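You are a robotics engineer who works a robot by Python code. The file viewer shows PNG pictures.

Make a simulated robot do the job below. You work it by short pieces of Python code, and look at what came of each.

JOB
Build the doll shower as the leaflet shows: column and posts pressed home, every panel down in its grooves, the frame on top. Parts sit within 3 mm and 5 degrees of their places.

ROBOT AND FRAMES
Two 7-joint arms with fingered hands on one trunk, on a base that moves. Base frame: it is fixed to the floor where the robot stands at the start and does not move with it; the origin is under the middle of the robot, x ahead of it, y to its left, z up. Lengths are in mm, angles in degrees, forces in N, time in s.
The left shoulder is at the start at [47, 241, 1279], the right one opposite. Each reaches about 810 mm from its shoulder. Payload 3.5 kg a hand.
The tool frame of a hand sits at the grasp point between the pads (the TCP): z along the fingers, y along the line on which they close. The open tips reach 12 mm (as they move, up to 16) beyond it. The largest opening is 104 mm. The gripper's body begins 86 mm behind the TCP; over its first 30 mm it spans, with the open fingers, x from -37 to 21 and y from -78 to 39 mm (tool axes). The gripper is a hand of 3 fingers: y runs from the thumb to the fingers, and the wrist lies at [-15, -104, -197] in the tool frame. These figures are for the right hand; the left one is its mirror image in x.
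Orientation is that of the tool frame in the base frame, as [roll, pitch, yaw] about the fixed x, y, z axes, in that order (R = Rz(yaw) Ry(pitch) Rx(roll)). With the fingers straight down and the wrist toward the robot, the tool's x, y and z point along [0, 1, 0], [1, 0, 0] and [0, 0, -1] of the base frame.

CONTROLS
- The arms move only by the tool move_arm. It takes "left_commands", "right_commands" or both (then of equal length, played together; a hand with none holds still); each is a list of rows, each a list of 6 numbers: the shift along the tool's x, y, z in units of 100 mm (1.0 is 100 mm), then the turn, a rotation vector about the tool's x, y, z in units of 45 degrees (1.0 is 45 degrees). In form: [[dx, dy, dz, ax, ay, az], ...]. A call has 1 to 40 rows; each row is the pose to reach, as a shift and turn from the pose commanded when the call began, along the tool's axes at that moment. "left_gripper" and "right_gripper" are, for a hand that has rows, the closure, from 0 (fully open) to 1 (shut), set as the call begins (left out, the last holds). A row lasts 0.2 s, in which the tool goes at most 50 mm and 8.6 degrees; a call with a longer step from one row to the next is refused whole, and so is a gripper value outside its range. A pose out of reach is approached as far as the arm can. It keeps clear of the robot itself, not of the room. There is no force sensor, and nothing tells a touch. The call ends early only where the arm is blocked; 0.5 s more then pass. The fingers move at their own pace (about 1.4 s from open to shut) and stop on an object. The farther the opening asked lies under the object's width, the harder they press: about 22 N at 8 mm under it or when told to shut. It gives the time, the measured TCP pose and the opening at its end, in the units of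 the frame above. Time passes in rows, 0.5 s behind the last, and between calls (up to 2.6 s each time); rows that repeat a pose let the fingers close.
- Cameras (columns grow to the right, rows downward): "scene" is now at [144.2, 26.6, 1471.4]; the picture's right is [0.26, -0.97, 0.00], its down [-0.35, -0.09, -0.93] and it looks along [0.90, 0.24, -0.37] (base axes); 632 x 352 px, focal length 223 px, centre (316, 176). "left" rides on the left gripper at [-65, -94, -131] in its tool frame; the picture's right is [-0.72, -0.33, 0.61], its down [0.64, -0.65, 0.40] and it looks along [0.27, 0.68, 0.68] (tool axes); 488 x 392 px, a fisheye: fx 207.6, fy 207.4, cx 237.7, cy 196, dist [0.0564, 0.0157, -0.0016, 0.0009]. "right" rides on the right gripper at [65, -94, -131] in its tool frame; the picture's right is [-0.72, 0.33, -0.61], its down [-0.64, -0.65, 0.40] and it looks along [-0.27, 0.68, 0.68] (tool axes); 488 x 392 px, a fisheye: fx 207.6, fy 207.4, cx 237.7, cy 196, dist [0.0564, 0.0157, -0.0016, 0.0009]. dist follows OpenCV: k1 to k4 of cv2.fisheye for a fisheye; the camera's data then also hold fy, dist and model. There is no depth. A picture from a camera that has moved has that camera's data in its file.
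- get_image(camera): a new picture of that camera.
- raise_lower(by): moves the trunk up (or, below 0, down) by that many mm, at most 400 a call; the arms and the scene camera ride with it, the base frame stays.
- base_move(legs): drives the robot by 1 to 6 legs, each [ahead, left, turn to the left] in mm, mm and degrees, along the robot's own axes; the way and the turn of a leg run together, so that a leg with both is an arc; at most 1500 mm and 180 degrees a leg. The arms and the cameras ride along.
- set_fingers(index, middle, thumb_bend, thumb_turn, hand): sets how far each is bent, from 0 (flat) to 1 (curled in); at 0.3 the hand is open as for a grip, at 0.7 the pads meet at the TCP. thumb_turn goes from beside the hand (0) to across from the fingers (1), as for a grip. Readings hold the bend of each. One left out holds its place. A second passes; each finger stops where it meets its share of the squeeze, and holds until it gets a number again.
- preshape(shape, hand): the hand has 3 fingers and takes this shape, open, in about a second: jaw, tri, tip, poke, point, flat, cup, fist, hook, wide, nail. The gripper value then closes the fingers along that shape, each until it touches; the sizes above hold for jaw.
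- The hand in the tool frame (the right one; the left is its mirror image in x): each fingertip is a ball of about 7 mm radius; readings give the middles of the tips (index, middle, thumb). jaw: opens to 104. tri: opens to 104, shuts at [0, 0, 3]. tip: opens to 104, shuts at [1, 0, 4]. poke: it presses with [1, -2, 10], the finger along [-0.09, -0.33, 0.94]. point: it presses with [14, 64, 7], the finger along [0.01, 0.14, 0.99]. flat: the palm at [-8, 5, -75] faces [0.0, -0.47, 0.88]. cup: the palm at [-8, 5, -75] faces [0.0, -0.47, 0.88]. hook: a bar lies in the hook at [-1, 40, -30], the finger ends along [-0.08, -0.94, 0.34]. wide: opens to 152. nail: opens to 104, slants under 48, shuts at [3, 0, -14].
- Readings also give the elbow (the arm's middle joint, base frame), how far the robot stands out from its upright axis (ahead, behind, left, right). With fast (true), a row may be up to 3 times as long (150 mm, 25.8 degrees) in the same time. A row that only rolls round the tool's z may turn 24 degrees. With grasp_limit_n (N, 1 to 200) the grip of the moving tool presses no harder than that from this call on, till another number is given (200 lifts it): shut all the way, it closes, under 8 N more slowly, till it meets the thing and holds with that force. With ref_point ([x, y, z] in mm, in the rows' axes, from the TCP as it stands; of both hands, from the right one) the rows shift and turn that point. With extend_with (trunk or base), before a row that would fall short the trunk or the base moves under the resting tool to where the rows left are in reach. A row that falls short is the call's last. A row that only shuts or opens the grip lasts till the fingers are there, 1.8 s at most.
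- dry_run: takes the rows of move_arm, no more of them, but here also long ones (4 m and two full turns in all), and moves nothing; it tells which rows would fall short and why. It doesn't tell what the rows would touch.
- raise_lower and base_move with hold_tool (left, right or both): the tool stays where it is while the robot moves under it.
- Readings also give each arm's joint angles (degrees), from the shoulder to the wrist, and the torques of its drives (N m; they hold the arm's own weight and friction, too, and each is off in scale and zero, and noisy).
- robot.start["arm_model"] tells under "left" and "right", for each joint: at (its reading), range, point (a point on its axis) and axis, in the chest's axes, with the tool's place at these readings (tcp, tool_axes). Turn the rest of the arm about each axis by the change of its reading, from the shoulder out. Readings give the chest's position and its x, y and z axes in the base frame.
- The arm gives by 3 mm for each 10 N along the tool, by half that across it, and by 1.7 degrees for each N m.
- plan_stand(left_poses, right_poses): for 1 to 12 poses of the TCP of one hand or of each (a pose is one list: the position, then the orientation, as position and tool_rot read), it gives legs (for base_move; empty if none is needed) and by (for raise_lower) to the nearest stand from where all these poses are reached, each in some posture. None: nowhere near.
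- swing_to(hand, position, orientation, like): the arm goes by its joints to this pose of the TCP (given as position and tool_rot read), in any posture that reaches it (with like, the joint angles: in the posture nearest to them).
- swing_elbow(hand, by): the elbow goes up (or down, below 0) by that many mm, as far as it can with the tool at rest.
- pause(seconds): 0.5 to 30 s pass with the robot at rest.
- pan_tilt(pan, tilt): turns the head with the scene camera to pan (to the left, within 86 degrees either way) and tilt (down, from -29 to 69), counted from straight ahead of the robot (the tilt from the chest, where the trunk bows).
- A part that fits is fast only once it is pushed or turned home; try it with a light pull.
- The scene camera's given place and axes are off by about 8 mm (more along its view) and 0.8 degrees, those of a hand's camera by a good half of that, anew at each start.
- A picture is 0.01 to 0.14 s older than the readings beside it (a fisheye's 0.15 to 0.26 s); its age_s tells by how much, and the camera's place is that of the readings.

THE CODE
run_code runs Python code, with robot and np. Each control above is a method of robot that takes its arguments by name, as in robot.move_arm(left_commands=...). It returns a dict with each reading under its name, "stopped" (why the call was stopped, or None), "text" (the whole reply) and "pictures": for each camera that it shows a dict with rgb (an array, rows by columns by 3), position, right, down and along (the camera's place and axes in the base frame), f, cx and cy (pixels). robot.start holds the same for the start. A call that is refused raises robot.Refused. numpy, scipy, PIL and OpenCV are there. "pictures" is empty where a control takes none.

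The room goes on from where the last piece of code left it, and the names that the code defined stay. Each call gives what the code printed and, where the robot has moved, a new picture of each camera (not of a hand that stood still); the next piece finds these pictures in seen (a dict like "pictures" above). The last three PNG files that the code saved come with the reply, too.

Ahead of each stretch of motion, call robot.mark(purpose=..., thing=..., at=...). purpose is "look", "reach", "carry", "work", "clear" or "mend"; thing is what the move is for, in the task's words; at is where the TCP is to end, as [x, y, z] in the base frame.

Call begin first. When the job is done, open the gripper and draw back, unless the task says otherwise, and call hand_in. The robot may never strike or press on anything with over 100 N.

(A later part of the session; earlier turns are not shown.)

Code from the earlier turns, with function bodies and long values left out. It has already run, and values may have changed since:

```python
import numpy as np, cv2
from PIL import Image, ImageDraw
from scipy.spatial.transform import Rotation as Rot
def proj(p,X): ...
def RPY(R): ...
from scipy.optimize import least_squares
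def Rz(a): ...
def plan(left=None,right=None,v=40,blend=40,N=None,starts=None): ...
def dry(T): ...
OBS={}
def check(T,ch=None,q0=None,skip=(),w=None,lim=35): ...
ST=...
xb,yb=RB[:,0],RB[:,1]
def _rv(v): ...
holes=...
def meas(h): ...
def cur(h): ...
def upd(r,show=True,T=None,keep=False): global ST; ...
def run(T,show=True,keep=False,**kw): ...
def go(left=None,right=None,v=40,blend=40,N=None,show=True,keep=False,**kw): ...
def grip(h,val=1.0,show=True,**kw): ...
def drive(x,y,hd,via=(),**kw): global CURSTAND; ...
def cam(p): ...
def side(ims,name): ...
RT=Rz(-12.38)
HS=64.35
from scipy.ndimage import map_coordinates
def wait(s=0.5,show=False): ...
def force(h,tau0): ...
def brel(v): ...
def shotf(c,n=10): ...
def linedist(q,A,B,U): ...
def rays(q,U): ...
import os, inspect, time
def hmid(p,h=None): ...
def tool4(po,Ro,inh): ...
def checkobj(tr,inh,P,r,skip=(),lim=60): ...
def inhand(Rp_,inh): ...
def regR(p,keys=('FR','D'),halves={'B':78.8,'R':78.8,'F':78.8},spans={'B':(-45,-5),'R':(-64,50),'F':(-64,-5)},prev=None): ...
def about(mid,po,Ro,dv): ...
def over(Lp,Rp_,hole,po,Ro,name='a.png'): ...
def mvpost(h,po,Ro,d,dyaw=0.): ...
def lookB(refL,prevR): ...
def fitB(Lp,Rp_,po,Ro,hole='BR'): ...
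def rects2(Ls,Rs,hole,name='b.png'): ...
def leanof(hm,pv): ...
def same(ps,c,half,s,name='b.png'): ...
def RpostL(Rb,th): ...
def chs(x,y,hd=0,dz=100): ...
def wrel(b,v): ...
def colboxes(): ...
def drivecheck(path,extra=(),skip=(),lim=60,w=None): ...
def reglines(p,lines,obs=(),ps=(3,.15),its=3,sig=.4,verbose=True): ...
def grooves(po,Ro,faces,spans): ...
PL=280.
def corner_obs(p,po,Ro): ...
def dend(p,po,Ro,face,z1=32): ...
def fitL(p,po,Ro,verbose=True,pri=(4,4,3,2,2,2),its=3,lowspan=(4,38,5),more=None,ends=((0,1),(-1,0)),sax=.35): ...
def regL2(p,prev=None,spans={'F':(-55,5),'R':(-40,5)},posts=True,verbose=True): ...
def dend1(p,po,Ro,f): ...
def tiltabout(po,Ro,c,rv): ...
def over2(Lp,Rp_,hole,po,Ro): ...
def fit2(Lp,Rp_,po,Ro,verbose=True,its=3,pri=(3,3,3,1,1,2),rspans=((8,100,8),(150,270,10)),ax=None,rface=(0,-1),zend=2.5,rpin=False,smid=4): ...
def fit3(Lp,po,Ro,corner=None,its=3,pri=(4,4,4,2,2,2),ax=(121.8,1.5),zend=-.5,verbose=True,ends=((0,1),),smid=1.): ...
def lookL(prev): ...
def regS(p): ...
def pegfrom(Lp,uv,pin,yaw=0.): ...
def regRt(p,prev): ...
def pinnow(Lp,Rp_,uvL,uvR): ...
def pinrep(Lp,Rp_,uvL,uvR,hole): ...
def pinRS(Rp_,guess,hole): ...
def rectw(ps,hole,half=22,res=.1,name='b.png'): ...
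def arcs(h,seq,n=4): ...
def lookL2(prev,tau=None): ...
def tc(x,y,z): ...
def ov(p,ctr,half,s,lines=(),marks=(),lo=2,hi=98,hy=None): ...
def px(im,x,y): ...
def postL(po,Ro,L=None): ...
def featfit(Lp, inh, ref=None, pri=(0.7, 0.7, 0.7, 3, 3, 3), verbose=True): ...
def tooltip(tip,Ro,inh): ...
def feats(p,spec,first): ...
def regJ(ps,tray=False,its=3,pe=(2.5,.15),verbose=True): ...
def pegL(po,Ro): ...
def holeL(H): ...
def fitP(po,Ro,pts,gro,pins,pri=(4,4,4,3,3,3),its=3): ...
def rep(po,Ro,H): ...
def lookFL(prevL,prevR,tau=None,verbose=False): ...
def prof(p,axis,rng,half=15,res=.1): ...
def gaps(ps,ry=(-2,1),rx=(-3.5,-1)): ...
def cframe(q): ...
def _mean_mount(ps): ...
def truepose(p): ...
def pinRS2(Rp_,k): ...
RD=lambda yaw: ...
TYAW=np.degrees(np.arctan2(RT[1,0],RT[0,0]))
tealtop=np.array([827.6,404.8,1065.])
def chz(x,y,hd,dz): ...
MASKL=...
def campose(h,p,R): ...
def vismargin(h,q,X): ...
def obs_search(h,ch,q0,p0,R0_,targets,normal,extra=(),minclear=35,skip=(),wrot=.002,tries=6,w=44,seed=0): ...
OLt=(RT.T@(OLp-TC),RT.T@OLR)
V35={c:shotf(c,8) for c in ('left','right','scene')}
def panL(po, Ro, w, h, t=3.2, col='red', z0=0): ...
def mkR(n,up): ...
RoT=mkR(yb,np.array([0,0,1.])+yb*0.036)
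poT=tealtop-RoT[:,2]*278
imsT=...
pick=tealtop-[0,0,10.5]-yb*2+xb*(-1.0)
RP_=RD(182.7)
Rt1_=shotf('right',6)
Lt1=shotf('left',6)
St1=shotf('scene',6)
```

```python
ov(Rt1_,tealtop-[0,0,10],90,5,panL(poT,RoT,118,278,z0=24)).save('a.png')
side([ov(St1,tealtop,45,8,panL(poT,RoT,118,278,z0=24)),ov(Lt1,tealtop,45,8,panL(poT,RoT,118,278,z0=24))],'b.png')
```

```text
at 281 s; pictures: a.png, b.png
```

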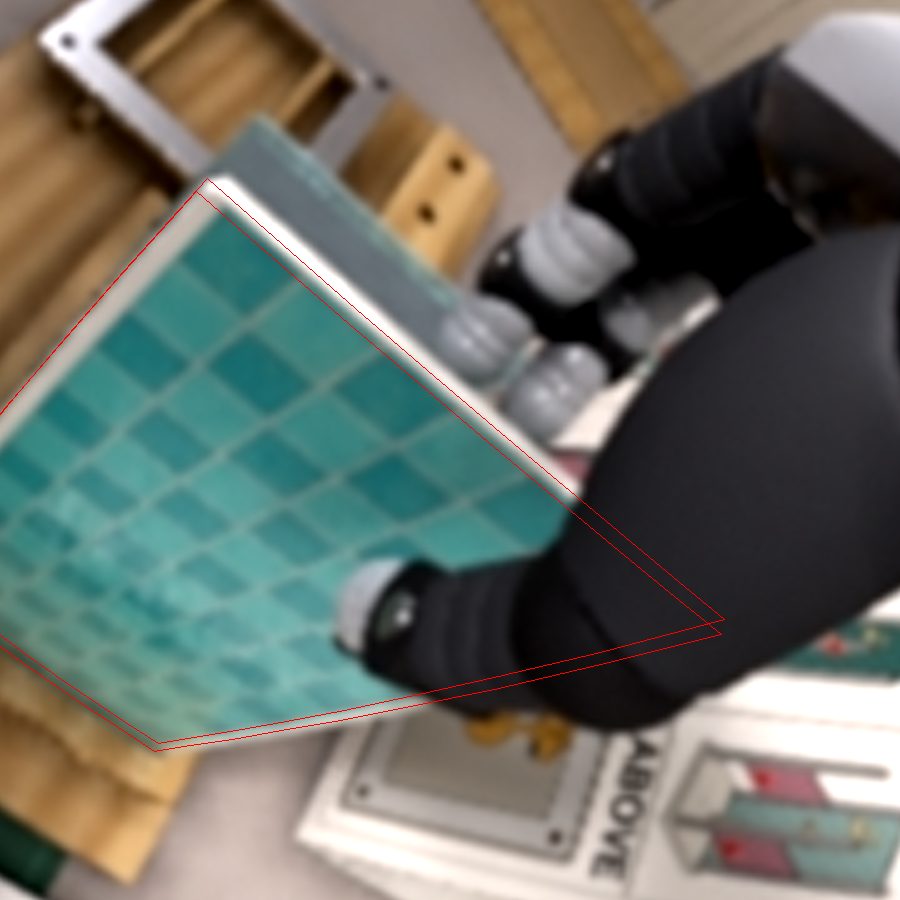

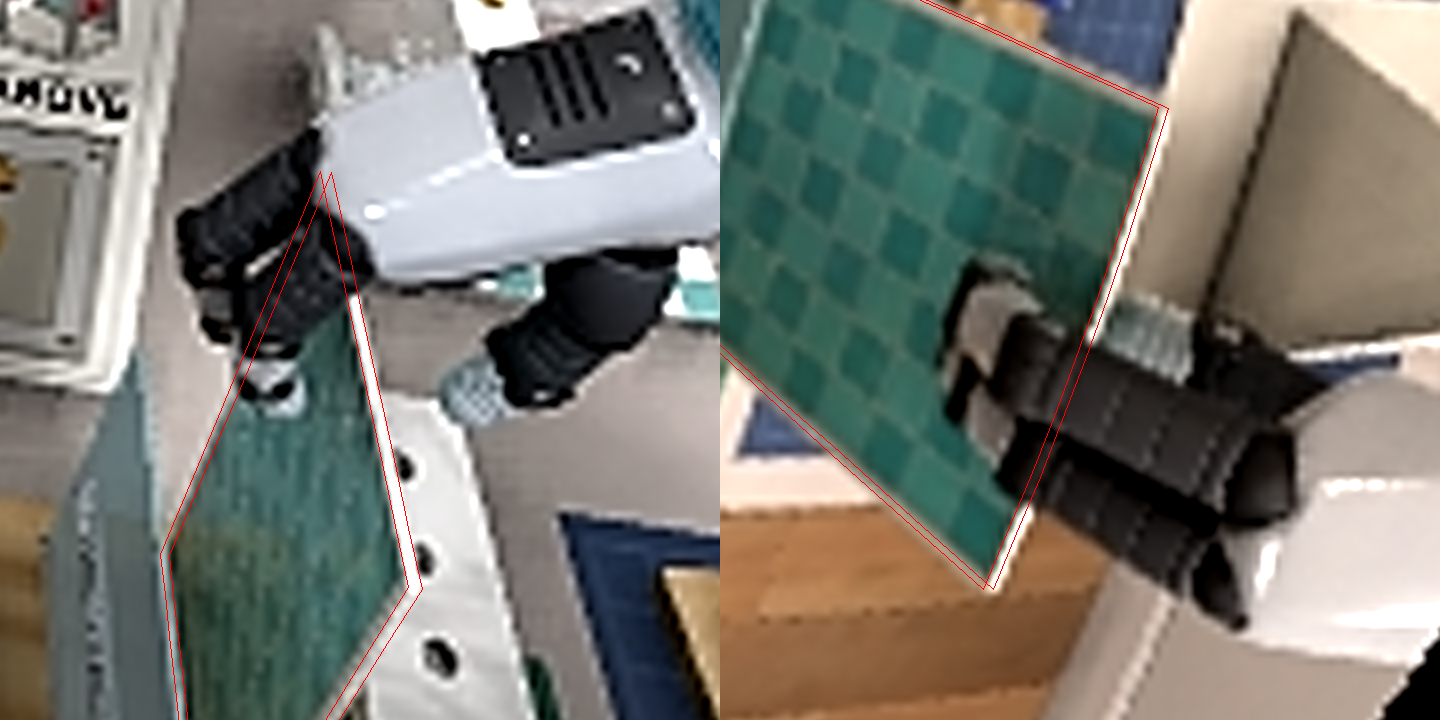

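```python
grip('right',1.0,show=False,grasp_limit_n=12); print(ST['right_gripper_width'],ST['right_fingertips'])
upd(robot.set_fingers(thumb_turn=1.0,hand='right'),False,None,True); print(ST['right_gripper_width'],ST['right_fingertips'],ST['right_bend'])
Rt2_=shotf('right',6); tauR=np.array(ST['right_joint torques'])
robot.mark(purpose='carry',thing='teal back wall',at=list(map(float,pick+[0,0,45])))
p,R=cur('right'); go(right=[(p+[0,0,45],R)],N=4,keep=True,show=False); wait()
print(ST['right_gripper_width'],ST['right_fingertips'],force('right',tauR))
Vt3={c:shotf(c,8) for c in ('left','right','scene')}
p3=poT+[0,0,45]
side([ov(Rt2_,(185,235),80,5),ov(Vt3['right'],(185,235),80,5)],'a.png')
side([ov(Vt3['scene'],tealtop-[0,0,80],40,8,panL(p3,RoT,118,278),hy=70),ov(Vt3['left'],tealtop-[0,0,50],70,8,panL(p3,RoT,118,278))],'b.png')
```

```text
0.8 [[5.8, 5.1, 2.5], [-9.8, 5.4, 3.9], [0.1, -8.2, 2.6]]
0.2 [[5.8, 5.1, 2.5], [-9.8, 5.4, 3.9], [0.1, -8.2, 2.6]] [0.71, 0.7, 0.69, 1.0]
0.2 [[5.6, 5.0, 4.1], [-9.8, 5.4, 3.9], [1.5, -8.1, 1.0]] [ 2.   1.8 -1.4]
at 286 s; pictures: scene, right, a.png, b.png
```

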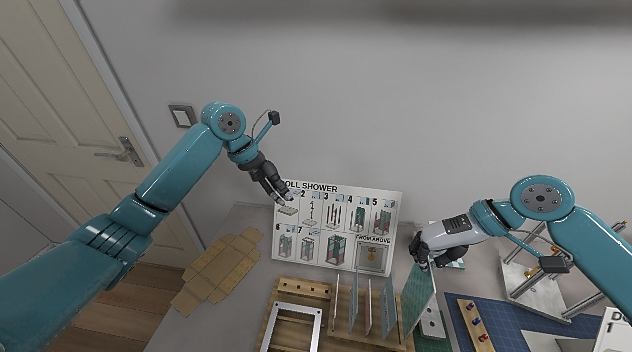

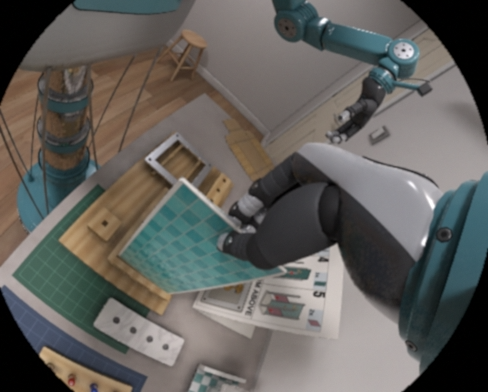

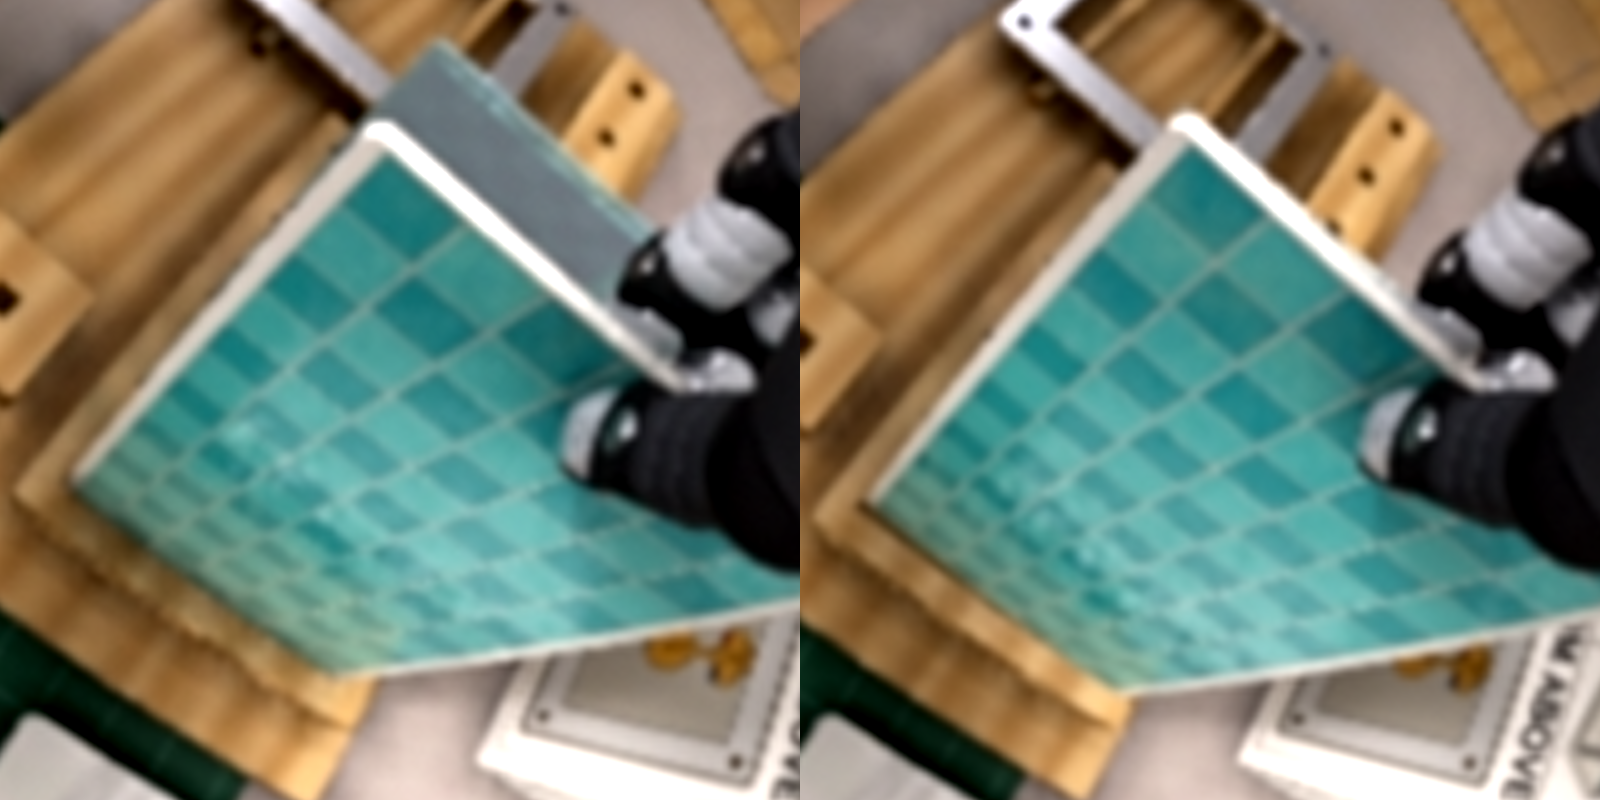

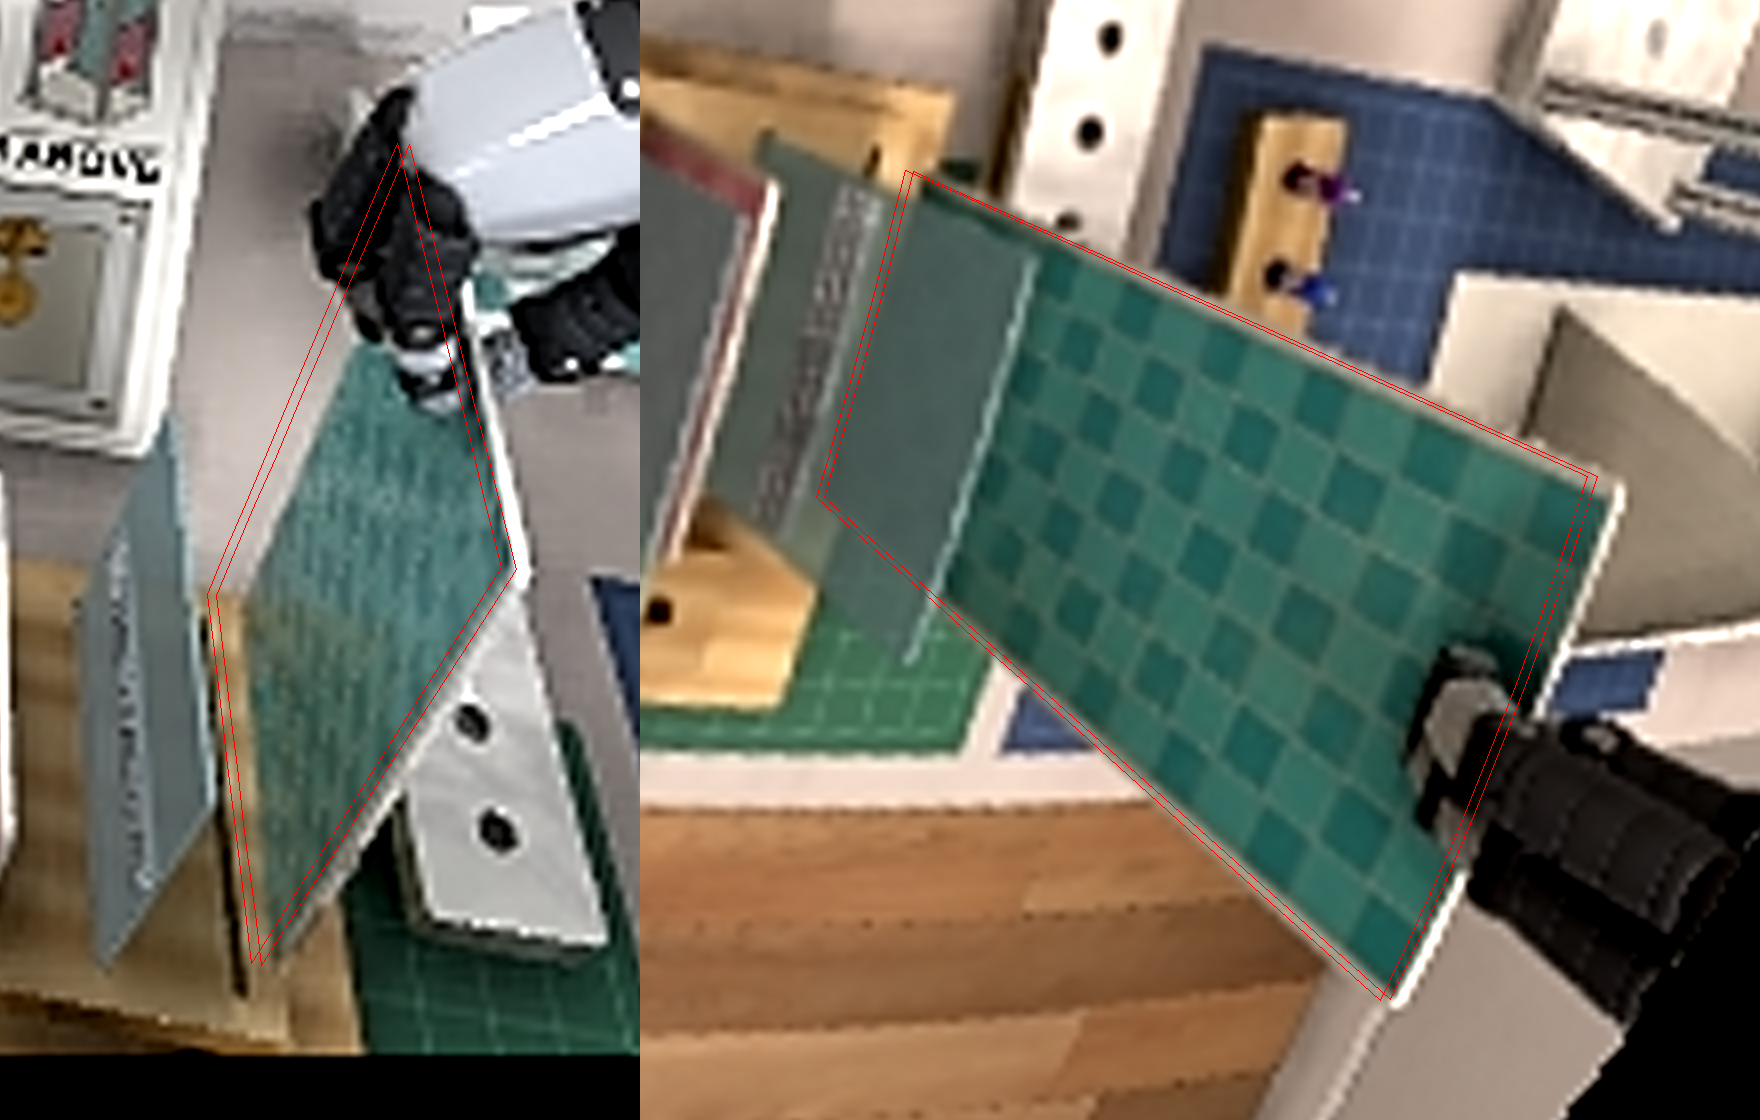

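```python
p,R=cur('right'); RI=RD(90+TYAW)
tv=brel([510,-110,1380])
T=plan(right=[(p+[0,-10,150],R),(tv,RI)],v=42,blend=30); check(T,lim=50,w={'right':3}); d=dry(T); print(d['text'][:60])
robot.mark(purpose='carry',thing='teal back wall',at=list(map(float,tv)))
run(T,show=False); print(meas('right')[0],ST['right_elbow'],ST['right_joint angles'],ST['right_gripper_width'],ST['right_fingertips'])
pm_,Rm_=meas('right'); ex_=[(pm_+Rm_@[x_,0,z_],8,'teal') for x_ in (-59,-30,0,30,59) for z_ in (0,130,270)]
drivecheck([(440,250,0),(466,30,0)],extra=ex_)
```

```text
right rows 21 ikerr 0.0 limit margin (20, 6) q [123.0, 25.0, -93.0, 91.0, 82.0, -93.0, 77.0] elbow [ 695.6  215.  1516.2] {}
every row is in reach
right fingertips at the last pose, as now bent (base frame): [[933.0, 451.0, 1376.0], [929.0, 435.0, 1376.0], [919.0, 449.0, 1378.0]]
every row is in reach
right fingertips at the last pose, as 
[ 928.9  445.9 1380.5] [717.2, 223.0, 1470.8] [111.5, 23.5, -75.9, 90.1, 70.9, -104.7, 74.3] 0.2 [[5.6, 5.0, 4.1], [-9.8, 5.4, 3.9], [1.5, -8.1, 1.0]]
drive {'colhead': (37, 'teal', [465.0, 36.0]), 'pFR': (12, 'teal', [460.0, 81.0]), 'pFL': (10, 'teal', [453.0, 143.0])}
at 290 s; pictures: scene, right
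```

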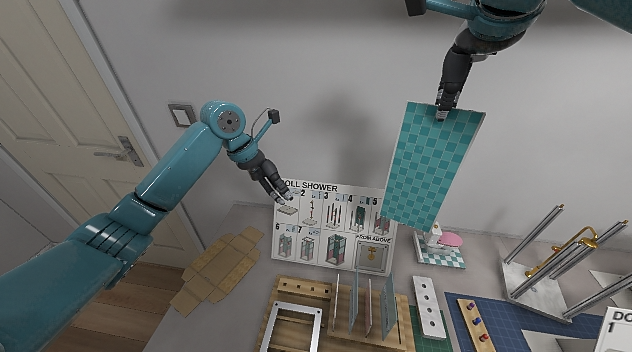

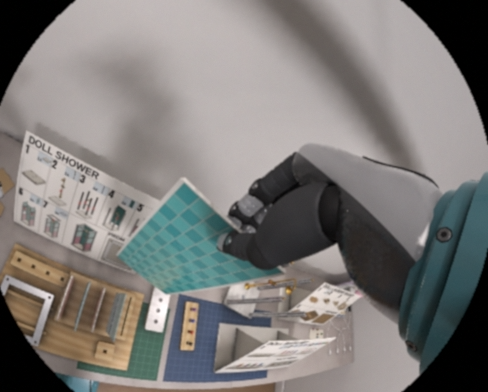

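```python
wait(); Vt4={c:shotf(c,8) for c in ('left','right','scene')}
def vproj(q,X): return np.array([proj(q,x) for x in X])
def linefeat(p,A,B,n,kind,chan,rng=2.5,inward=None,thr=3,wpx=1.2):
    """kind 'edge': strongest fall of chan going outward (inward= a 3D point on the inner side); 'ridge': bright line"""
    q=cam(p); I=p.get('f32',p['rgb']).astype(float)@np.array(chan,float); ts=np.linspace(0,1,n); X=A[None]*(1-ts[:,None])+B[None]*ts[:,None]; e=(B-A)/np.linalg.norm(B-A)
    U=vproj(q,X); D=vproj(q,X+e)-U; D/=np.linalg.norm(D,axis=1,keepdims=True); N=np.stack([-D[:,1],D[:,0]],1)
    if inward is not None: N*=-np.sign(np.sum(N*(vproj(q,X+inward)-U),1))[:,None]
    s=np.arange(-rng-2,rng+2.01,.1); out=[]; seg=min(3,np.linalg.norm(U[1]-U[0])/2); Hh,Ww=I.shape
    for u,d,nn in zip(U,D,N):
        if not(3<u[0]<Ww-4 and 3<u[1]<Hh-4): continue
        if p['cam']!='scene' and cv2.pointPolygonTest(MASKL,(float(u[0] if p['cam']=='left' else 475.4-u[0]),float(u[1])),True)>0: continue
        v=np.mean([map_coordinates(I,[(u[1]+a*d[1]+s*nn[1]),(u[0]+a*d[0]+s*nn[0])],order=1) for a in np.linspace(-seg,seg,5)],0); v=np.convolve(v,np.ones(7)/7,'same')
        k=int(round(wpx*10))
        g=(np.roll(v,7)-np.roll(v,-7)) if kind=='edge' else v-(np.roll(v,k)+np.roll(v,-k))/2
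        m=np.abs(s)<=rng; i=np.argmax(np.where(m,g,-1e9))
        if g[i]>thr and abs(s[i])<rng-.15:
            w_=np.maximum(g-.6*g[i],0)*(np.abs(s-s[i])<1.5); out.append(u+nn*np.sum(w_*s)/w_.sum())
    return np.array(out)
GR=(-1,.6,.4); PK=(1,-.8,-.2); RED=(1,0,0); LUM=(.33,.34,.33)
def fitPan(pics,po,Ro,dim,dpri=(.01,.01,.01),pri=(5,5,5,3,3,3),its=3,chan=GR,gch=RED,grid=(6,14),rngs=(3.5,2,1.5,1.5),verbose=True,zc=None,extra=None):
    """pics: (picture, dict(edges='BLRT', z=(z0,z1), grid=True)); dim=(w,h,t)"""
    zc=dim[1]/2 if zc is None else zc
    def mk(x):
        Rn=Ro@_rv(np.radians(x[3:6])); return po+Ro@(x[:3]+[0,0,zc])-Rn@[0,0,zc],Rn,np.array(dim)+x[6:9]
    x=np.zeros(9)
    for it in range(its):
        p_,R_,d_=mk(x); Ls=[]
        for p,o in pics:
            q=cam(p); sd=np.sign((q['position']-p_)@R_[:,0]); z0,z1=o.get('z',(0,1)); sg=o.get('sg',{'left':.25,'right':.35,'scene':.3}[p['cam']]); w3=lambda a,d:np.array([sd*d[2]/2,a[0]*d[0]/2,a[1]*d[1]]); y0,y1=o.get('y',(-1,1))
            defs=[]
            for k in o.get('edges','BLRT'):
                a,b,inw={'B':((y0*.9,0),(y1*.9,0),(0,0,1)),'T':((y0*.9,1),(y1*.9,1),(0,0,-1)),'L':((1,z0+.03),(1,z1-.03),(0,-1,0)),'R':((-1,z0+.03),(-1,z1-.03),(0,1,0))}[k]; defs.append((k,a,b,'edge',inw))
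            if o.get('grid',True) and grid:
                defs+=[('v',(-1+2*i/grid[0],z0+.02),(-1+2*i/grid[0],z1-.02),'ridge',None) for i in range(1,grid[0]) if y0<=-1+2*i/grid[0]<=y1]
                if o.get('hgrid',True): defs+=[('h',(y0*.92,j/grid[1]),(y1*.92,j/grid[1]),'ridge',None) for j in range(1,grid[1]) if o.get('zh',(z0,z1))[0]<=j/grid[1]<=o.get('zh',(z0,z1))[1]]
            for k,a,b,kind,inw in defs:
                U=linefeat(p,p_+R_@w3(a,d_),p_+R_@w3(b,d_),14 if kind=='edge' else 12,kind,chan if kind=='edge' else gch,rng=min(rngs[it],9 if kind=='edge' else 2.5),inward=None if inw is None else R_@np.array(inw,float),thr=4 if kind=='edge' else 1.2,wpx=1.8 if p['cam']=='right' else 1.3)
                if len(U)>3: Ls.append((p['cam'][0]+k,q,sd,a,b,rays(q,U),sg))
        def res(x,show=False):
            p_,R_,d_=mk(x); o=[]
            for nm,q,sd,a,b,d,sg in Ls:
                f=lambda a:p_+R_@np.array([sd*d_[2]/2,a[0]*d_[0]/2,a[1]*d_[1]]); r=linedist(q,f(a),f(b),d); o.append(r/(sg*np.sqrt(len(d)/4)))
                if show: print('%s%d:%.2f'%(nm,len(d),np.median(r)),end=' ')
            return np.concatenate(o+[x/np.array(list(pri)+list(dpri))]+([extra(*mk(x))] if extra else []))
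        s=least_squares(res,x,loss='cauchy',f_scale=1.5); x=s.x
    if verbose: res(x,True); print('\nx',np.round(x,2).tolist(),'sd',np.round(np.sqrt(np.diag(np.linalg.pinv(s.jac.T@s.jac))),2).tolist())
    return mk(x)
# start from the in-hand estimate
pt,Rt_=truepose(Vt4['right'])
Ro_=mkR(Rt_[:,1],-Rt_[:,2]+Rt_[:,1]*0.045); Ro_=Rz(-2)@Ro_; po_=pt+Rt_@[0,-1,-10.5]-Ro_[:,2]*278
DT=np.array([118,278,3.2])
side([ov(Vt4['scene'],po_+[0,0,140],70,6,panL(po_,Ro_,*DT),hy=80),ov(Vt4['right'],(195,235),85,6,panL(po_,Ro_,*DT),hy=80)],'a.png')
```

```text
at 291 s; pictures: scene, a.png
```

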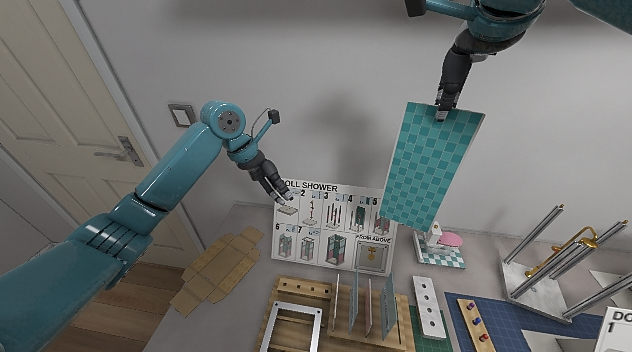

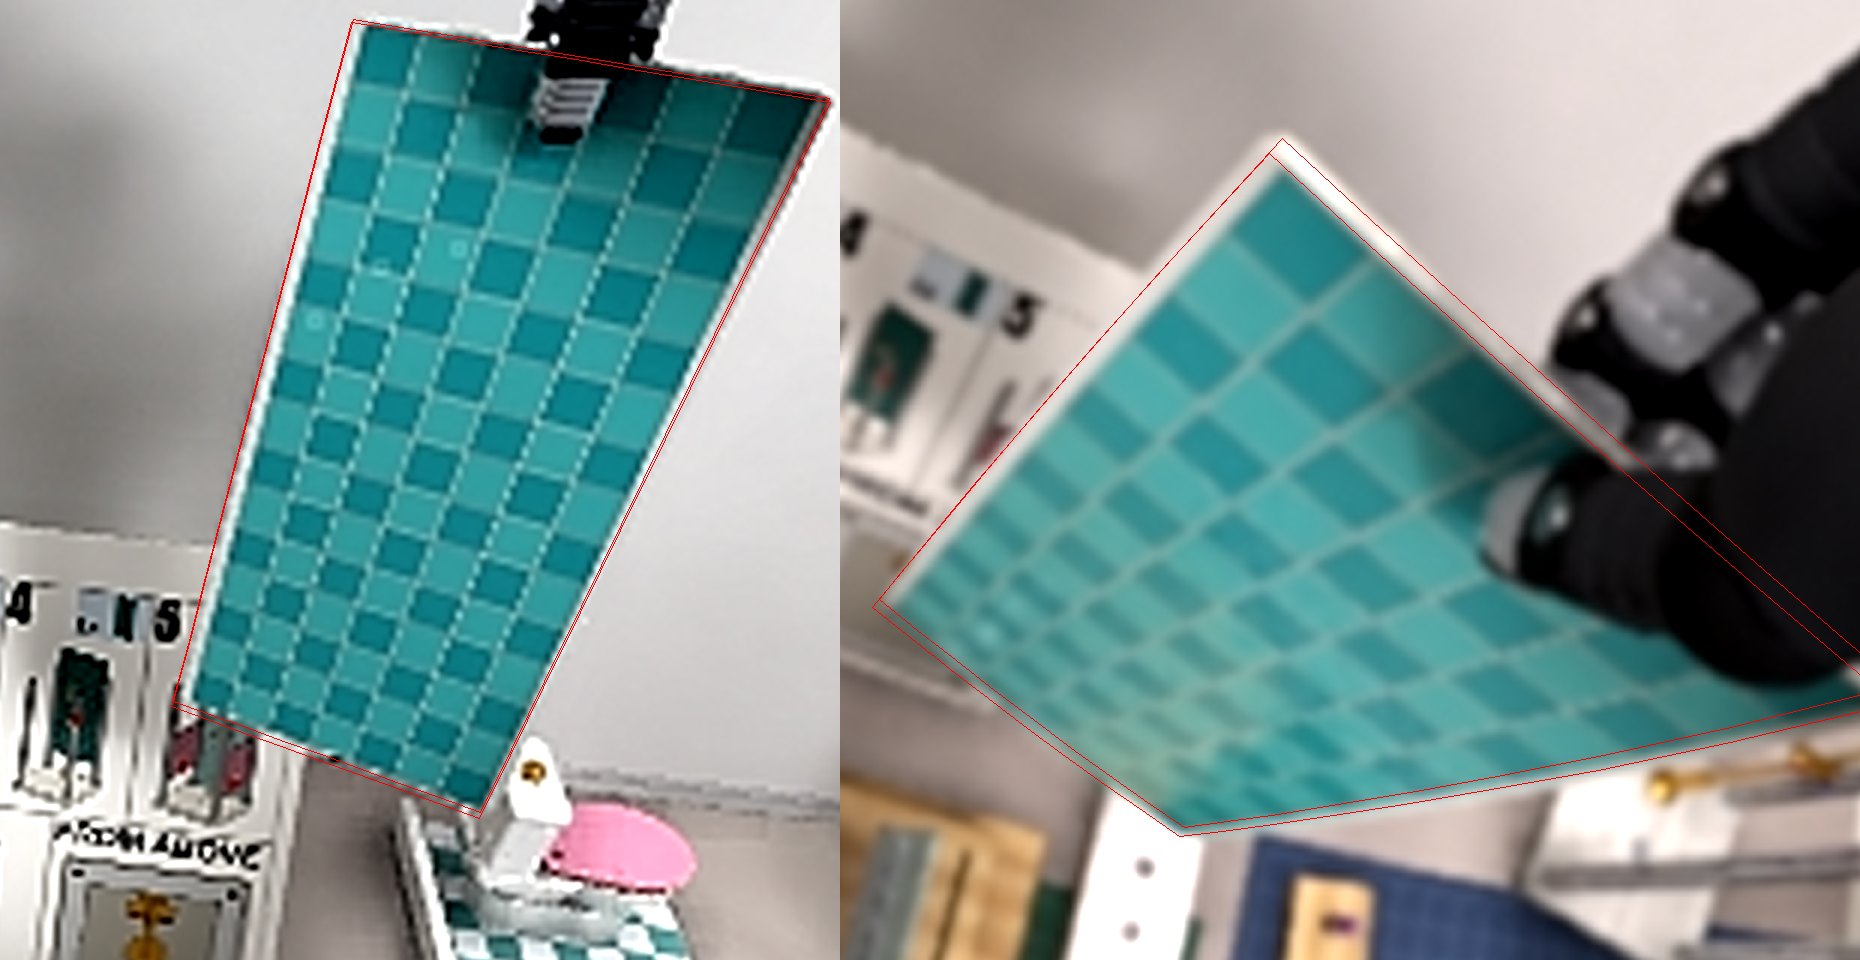

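```python
po4,Ro4,D4=fitPan([(Vt4['scene'],dict(edges='BLR')),(Vt4['right'],dict(edges='BLR',zh=(.55,1)))],po_,Ro_,(113.5,276,3.2),dpri=(3,5,.01),its=4)
print(po4,D4,np.degrees(Rot.from_matrix(RT.T@Ro4).as_rotvec()))
INHT=(Rt_.T@(po4-pt),Rt_.T@Ro4); print(INHT[0])
if po4[2]>1106:
    robot.mark(purpose='carry',thing='teal back wall',at=list(map(float,wrel([466,30,0],[510,-110,1380]))))
    r=drive(466,30,0,via=[(440,250,0)]); wait()
    V36={c:shotf(c,8) for c in ('left','right','scene')}
```

```text
sB14:0.75 sL14:0.64 sR14:0.17 sv12:-0.82 sh12:0.45 sh12:0.32 sh12:-0.11 sh12:-0.24 sh12:-1.06 sh9:-0.92 sh6:0.07 sh5:-0.02 sh8:-0.11 sh9:0.18 sh5:0.27 rB14:-0.16 rL14:-0.07 rR13:-0.09 
x [-0.11, -0.32, 1.62, -0.51, -0.78, -1.16, -2.34, -4.87, 0.0] sd [0.49, 0.22, 0.6, 0.12, 0.2, 0.39, 0.44, 0.84, 0.01]
[ 915.   447.9 1113.8] [111.2 271.1   3.2] [-0.6  1.9 -3.1]
[ -1.2 -11.7 265.7]
t 294.9 base [463.3, 27.1, 0.1] chest [477.5, 26.6, 1368.0] trunk [-462.0, 293.0]
  left [953.7, 198.1, 1150.0] [-131.7, 15.8, 146.1] w 43.7 q [52.0, 31.0, -29.3, 92.3, 64.0, -106.3, 90.8] el [715.1, 407.6, 1213.4]
  right [975.3, -82.9, 1380.4] [-180.0, 0.1, 76.2] w 0.2 q [111.4, 23.6, -75.8, 90.3, 70.9, -104.7, 74.3] el [766.6, -310.9, 1467.4]
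at 295 s; pictures: scene, right, left
```

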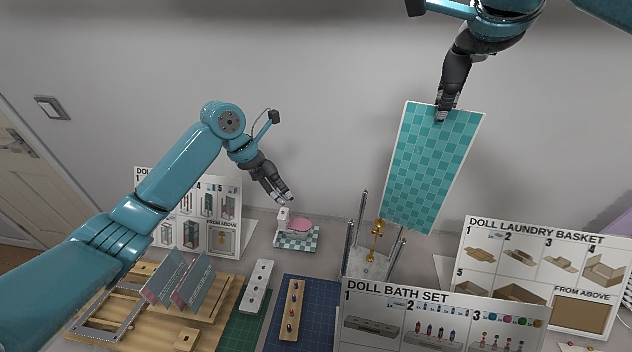

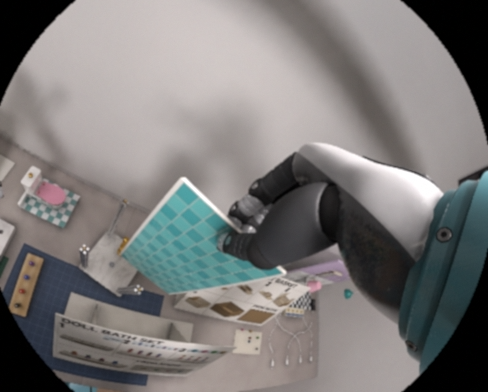

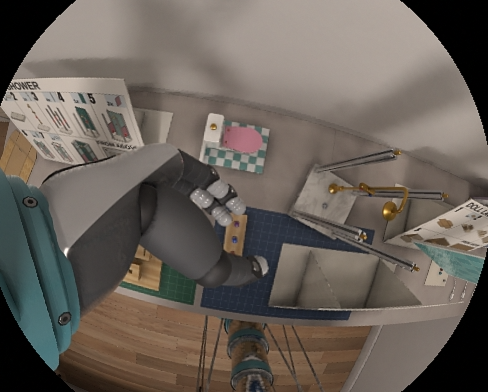

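```python
pt,Rt_=truepose(V36['right']); po_,Ro_=pt+Rt_@INHT[0],Rt_@INHT[1]
side([ov(V36['scene'],po_+[0,0,140],70,6,panL(po_,Ro_,*D4),hy=80),ov(V36['right'],(195,235),85,6,panL(po_,Ro_,*D4),hy=80)],'a.png')
po5,Ro5,D5=fitPan([(V36['scene'],dict(edges='BLRT',grid=False)),(V36['right'],dict(edges='BLRT',grid=False))],po_,Ro_,D4,dpri=(2,3,.01),its=4,rngs=(5,3,2,2),zc=260)
print(po5,D5,np.degrees(Rot.from_matrix(RT.T@Ro5).as_rotvec())); INHT=(Rt_.T@(po5-pt),Rt_.T@Ro5); print(INHT[0])
tgtR=tool4(tc(HS,0,280+33),RT,INHT)
OLp=tc(*OLt[0]); OLR=RT@OLt[1]
T=plan(left=[(OLp+RT@[-5,40,50],OLR),(OLp,OLR)],right=[tgtR],v=35,blend=40); check(T,lim=45,w={'left':44,'right':3}); checkobj(T['right'],INHT,[(0,y_,0) for y_ in np.linspace(-60,60,9)],2,lim=40); print(dry(T)['text'][:60]); print(tgtR[0],RPY(tgtR[1]))
```

```text
sB14:-0.09 sL14:0.17 sR14:0.10 sT12:0.12 rB14:0.09 rL12:-0.11 rR13:0.11 rT5:-0.05 
x [0.15, -0.25, -6.06, -0.53, -0.97, -0.81, 0.26, 12.52, -0.0] sd [0.37, 0.28, 0.86, 0.12, 0.14, 0.33, 0.42, 0.96, 0.01]
[ 964.6  -85.5 1107.6] [111.4 283.6   3.2] [-1.1  1.  -3.7]
[ -4.2  -7.6 271.8]
left rows 10 ikerr 0.0 limit margin (15, 6) q [66.0, 4.0, -57.0, 42.0, 63.0, -75.0, 83.0] elbow [ 777.2  264.3 1248.5] {'pBL': (34, 'finger', 9), 'colhead': (43, 'thumb', 9), 'pFL': (41, 'thumb', 9)}
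right rows 10 ikerr 0.0 limit margin (16, 6) q [117.0, 9.0, -92.0, 54.0, 79.0, -83.0, 55.0] elbow [ 773.4 -235.1 1493. ] {}
arm-arm 172
object {'pBL': (17, 9), 'pBR': (17, 9), 'pFR': (24, 0)}
every row is in reach
left fingertips at the last pose, as now bent (base frame): [[1064.0, 44.0, 1009.0], [1050.0, 53.0, 1005.0], [1027.0, 23.0, 1051.0]]
right fingertips at the last pose, as now bent (base frame): [[1090.0, -56.0, 1379.0], [1086.0, -72.0, 1379.0], [1075.0, -59.0, 1381.0]]
every row is in reach
left fingertips at the last pose, as n
[1083.9  -61.1 1383. ] [179.1  -1.   79.9]
at 295 s; pictures: scene, a.png
```

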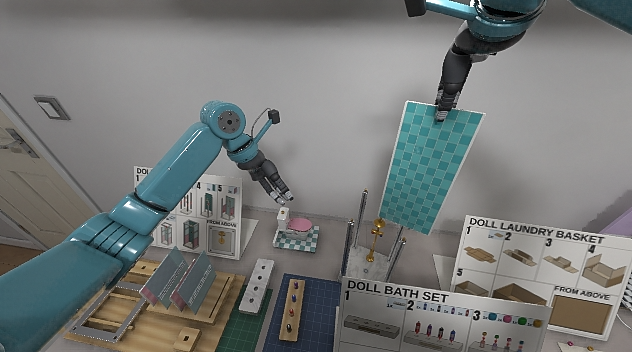

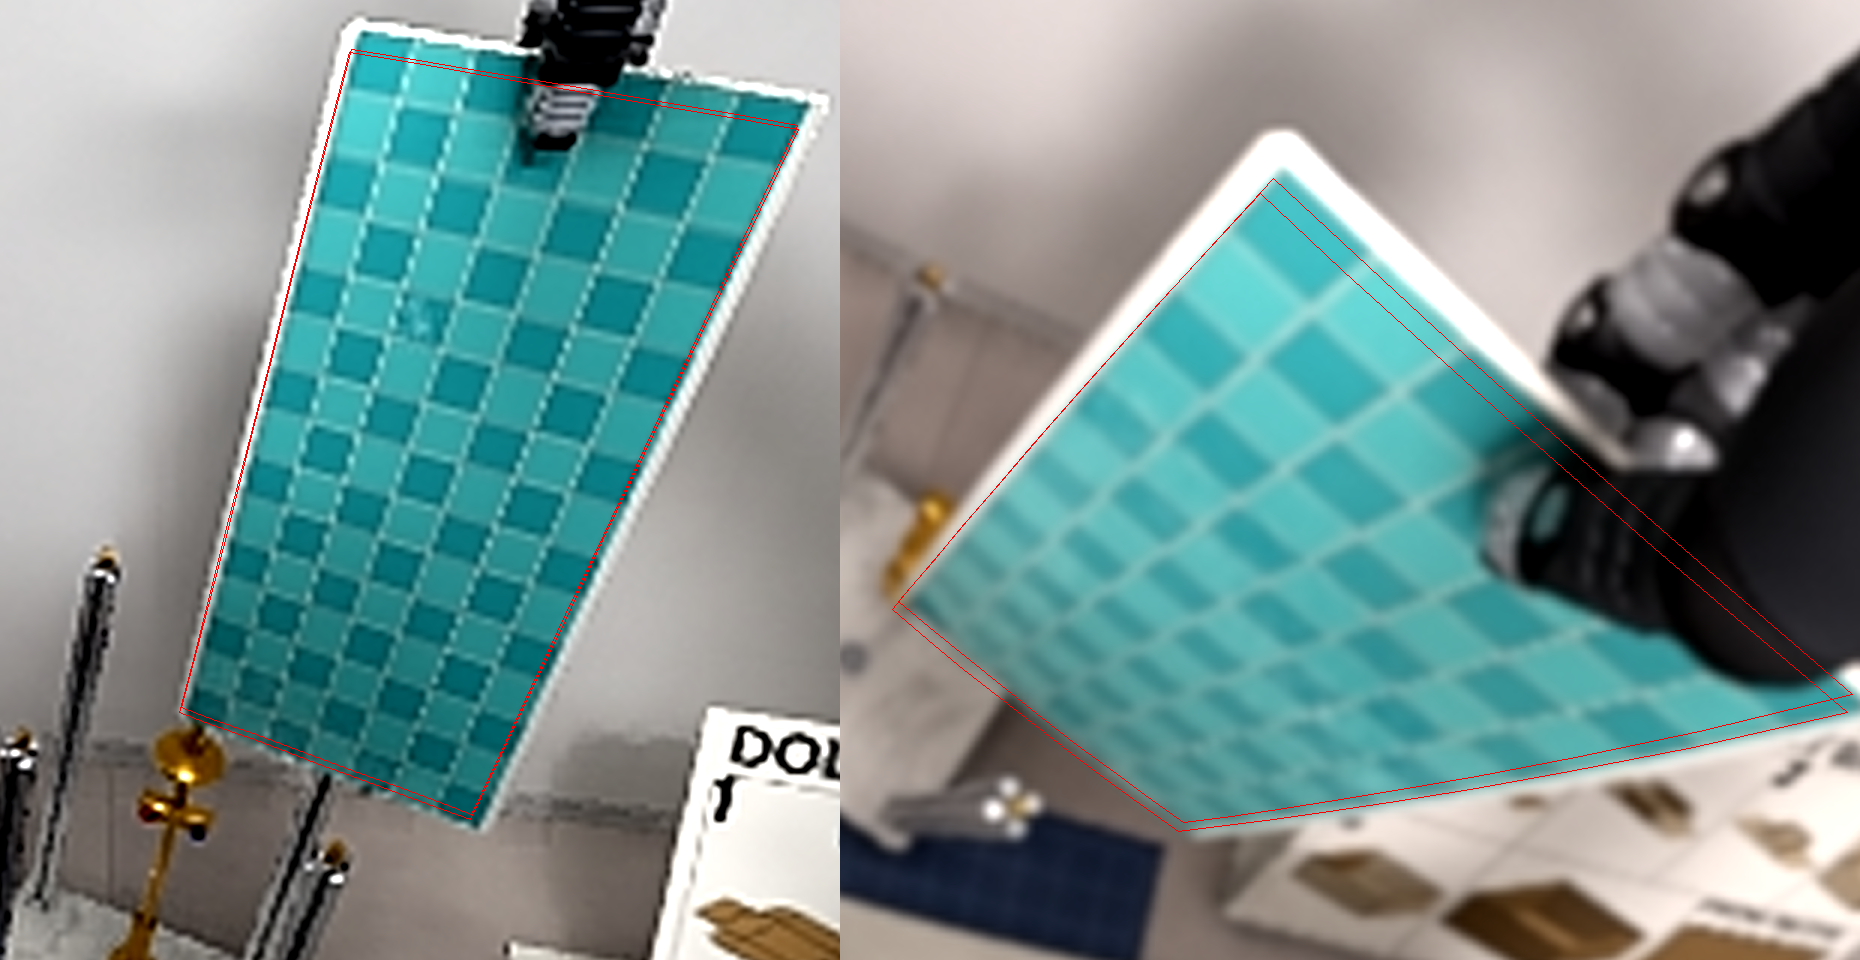

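```python
robot.mark(purpose='carry',thing='teal back wall',at=list(map(float,tgtR[0])))
run(T,show=True); wait()
V37={c:shotf(c,10) for c in ('left','right','scene')}
Image.fromarray(V37['left']['rgb']).resize((1464,1176),Image.BICUBIC).save('a.png')
```

```text
left meas-cmd [-0.3 -0.5 -1.3] [-0.09, -0.06, 0.1]
    right meas-cmd [-0.5 -0.3  1.3] [-0.23, 0.13, 0.1]
t 298.0 base [463.3, 26.9, 0.1] chest [478.5, 25.3, 1367.1] trunk [-462.0, 293.0]
  left [1043.6, 37.5, 1030.3] [-131.7, 15.9, 145.9] w 44.2 q [62.6, 1.0, -44.2, 41.9, 51.4, -78.7, 79.9] el [769.8, 250.8, 1237.0]
  right [1083.4, -61.4, 1384.3] [179.2, -0.8, 80.0] w 0.2 q [111.4, 8.8, -80.1, 53.5, 67.6, -88.8, 52.7] el [781.9, -231.5, 1471.1]
at 298 s; pictures: scene, right, left, a.png
```

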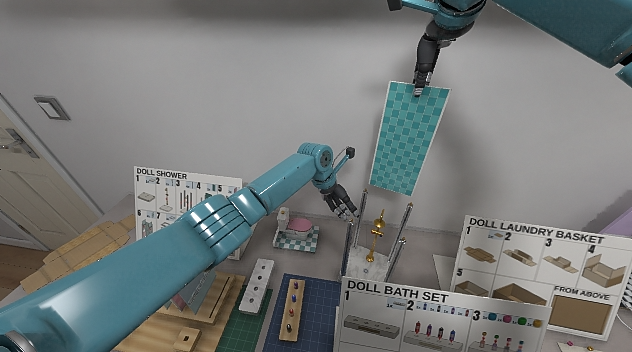

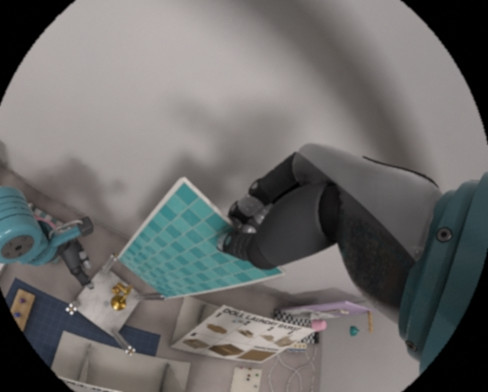

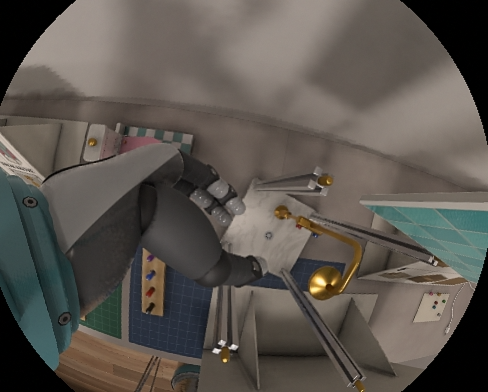

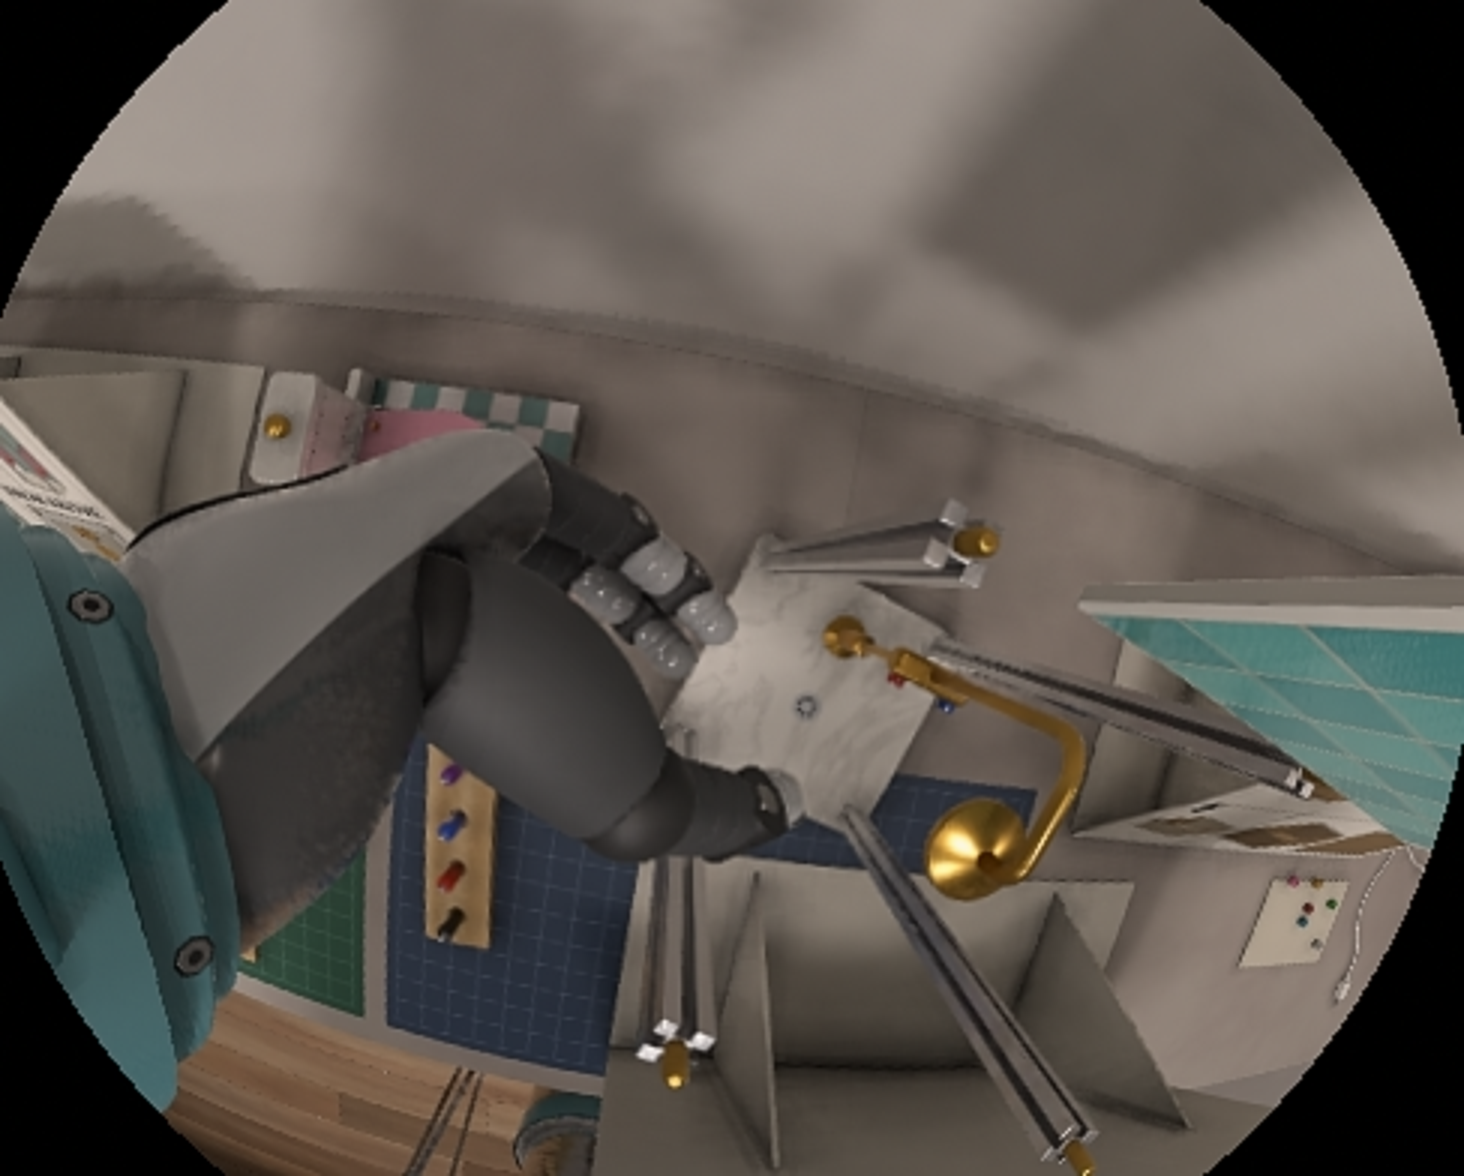

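```python
for c in V37: V37[c].pop('E',None)
spO=dict(pins=['BL','FL'],holes=['D'],sh=.6,gro=[('BL',(0,1),20,270,14),('FR',(0,1),20,270,14),('FL',(0,1),170,270,8),('BR',(0,1),20,250,14)],edges={'R':(-50,10),'B':(-40,20)})
spRt=dict(pins=['FL','FR'],holes=['D'],edges={'F':(-45,45),'R':(-45,30)})
regJ([(V37['left'],spO),(V37['right'],spRt),(V37['scene'],dict(pins=['BL','BR','FR','FL']))],tray=True,its=4)
def topL(k,g=4.2,d=3.0,col='red'):
    a,b,c=7,g/2,7-d; q=[(a,a),(b,a),(b,c),(-b,c),(-b,a)]; P_=[]
    for i in range(4):
        M=np.linalg.matrix_power(np.array([[0,-1],[1,0]]),i); P_+=[M@np.array(x) for x in q]
    return [([holes[k]+RT@[x[0],x[1],PL] for x in P_+P_[:1]],col)]
def rectp(p,c,half,res,R_=None):
    R_=RT if R_ is None else R_; g=np.arange(half,-half,-res)-res/2; q=cam(p); n=len(g); gs=np.linspace(g[0],g[-1],17)
    UV=np.array([[proj(q,c+R_@[x,y,0]) for y in gs] for x in gs],np.float32)
    from scipy.interpolate import RectBivariateSpline as RBS
    M=[RBS(-gs,-gs,UV[...,i])(-g,-g).astype(np.float32) for i in (0,1)]; A=cv2.remap(np.asarray(p.get('f32',p['rgb']),np.float32),M[0],M[1],cv2.INTER_CUBIC)
    return A
def rectim(p,c,half=14,res=.05,lines=(),lo=1,hi=99,R_=None):
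    R_=RT if R_ is None else R_; A=rectp(p,c,half,res,R_); a,b=np.percentile(A,lo),np.percentile(A,hi); im=Image.fromarray(np.clip((A-a)/(b-a)*255,0,255).astype(np.uint8)); D=ImageDraw.Draw(im); o=cam(p)['position']
    def f(X):
        d=R_.T@(np.array(X)-o); o_=R_.T@(o-c); Y=o_+d*(-o_[2]/d[2]); return ((half-Y[1])/res,(half-Y[0])/res)
    for L_,col in lines: D.line([f(X) for X in L_],fill=col)
    return im
side([rectim(V37['left'],holes[k]+[0,0,PL],15,.05,topL(k)) for k in ('BL','FL','BR')],'a.png')
side([rectim(V37['left'],holes[k]+[0,0,PL],15,.05) for k in ('BL','FL','BR')],'b.png')
```

```text
left E [0.22, 0.97, 1.38, 0.13, 0.15, 0.04] pts [[-0.1, 0.2], [0.3, -0.1], [-0.2, 0.0]] lines [(14, 0.1), (14, -0.3), (7, -0.0), (14, -0.1), (22, -0.1), (22, -0.2)]
right E [0.31, -1.26, 1.62, 0.03, 0.03, -0.02] pts [[-0.1, 0.0], [0.1, -0.5], [-0.7, 0.2]] lines [(22, -0.1), (22, -0.1)]
scene E [-0.9, 0.68, -0.54, -0.02, -0.03, -0.0] pts [[-0.1, -0.1], [0.0, -0.4], [0.1, 0.3], [-0.1, 0.2]] lines []
tray [1018.7  -44.2  798.1] -13.95
at 298 s; pictures: a.png, b.png
```

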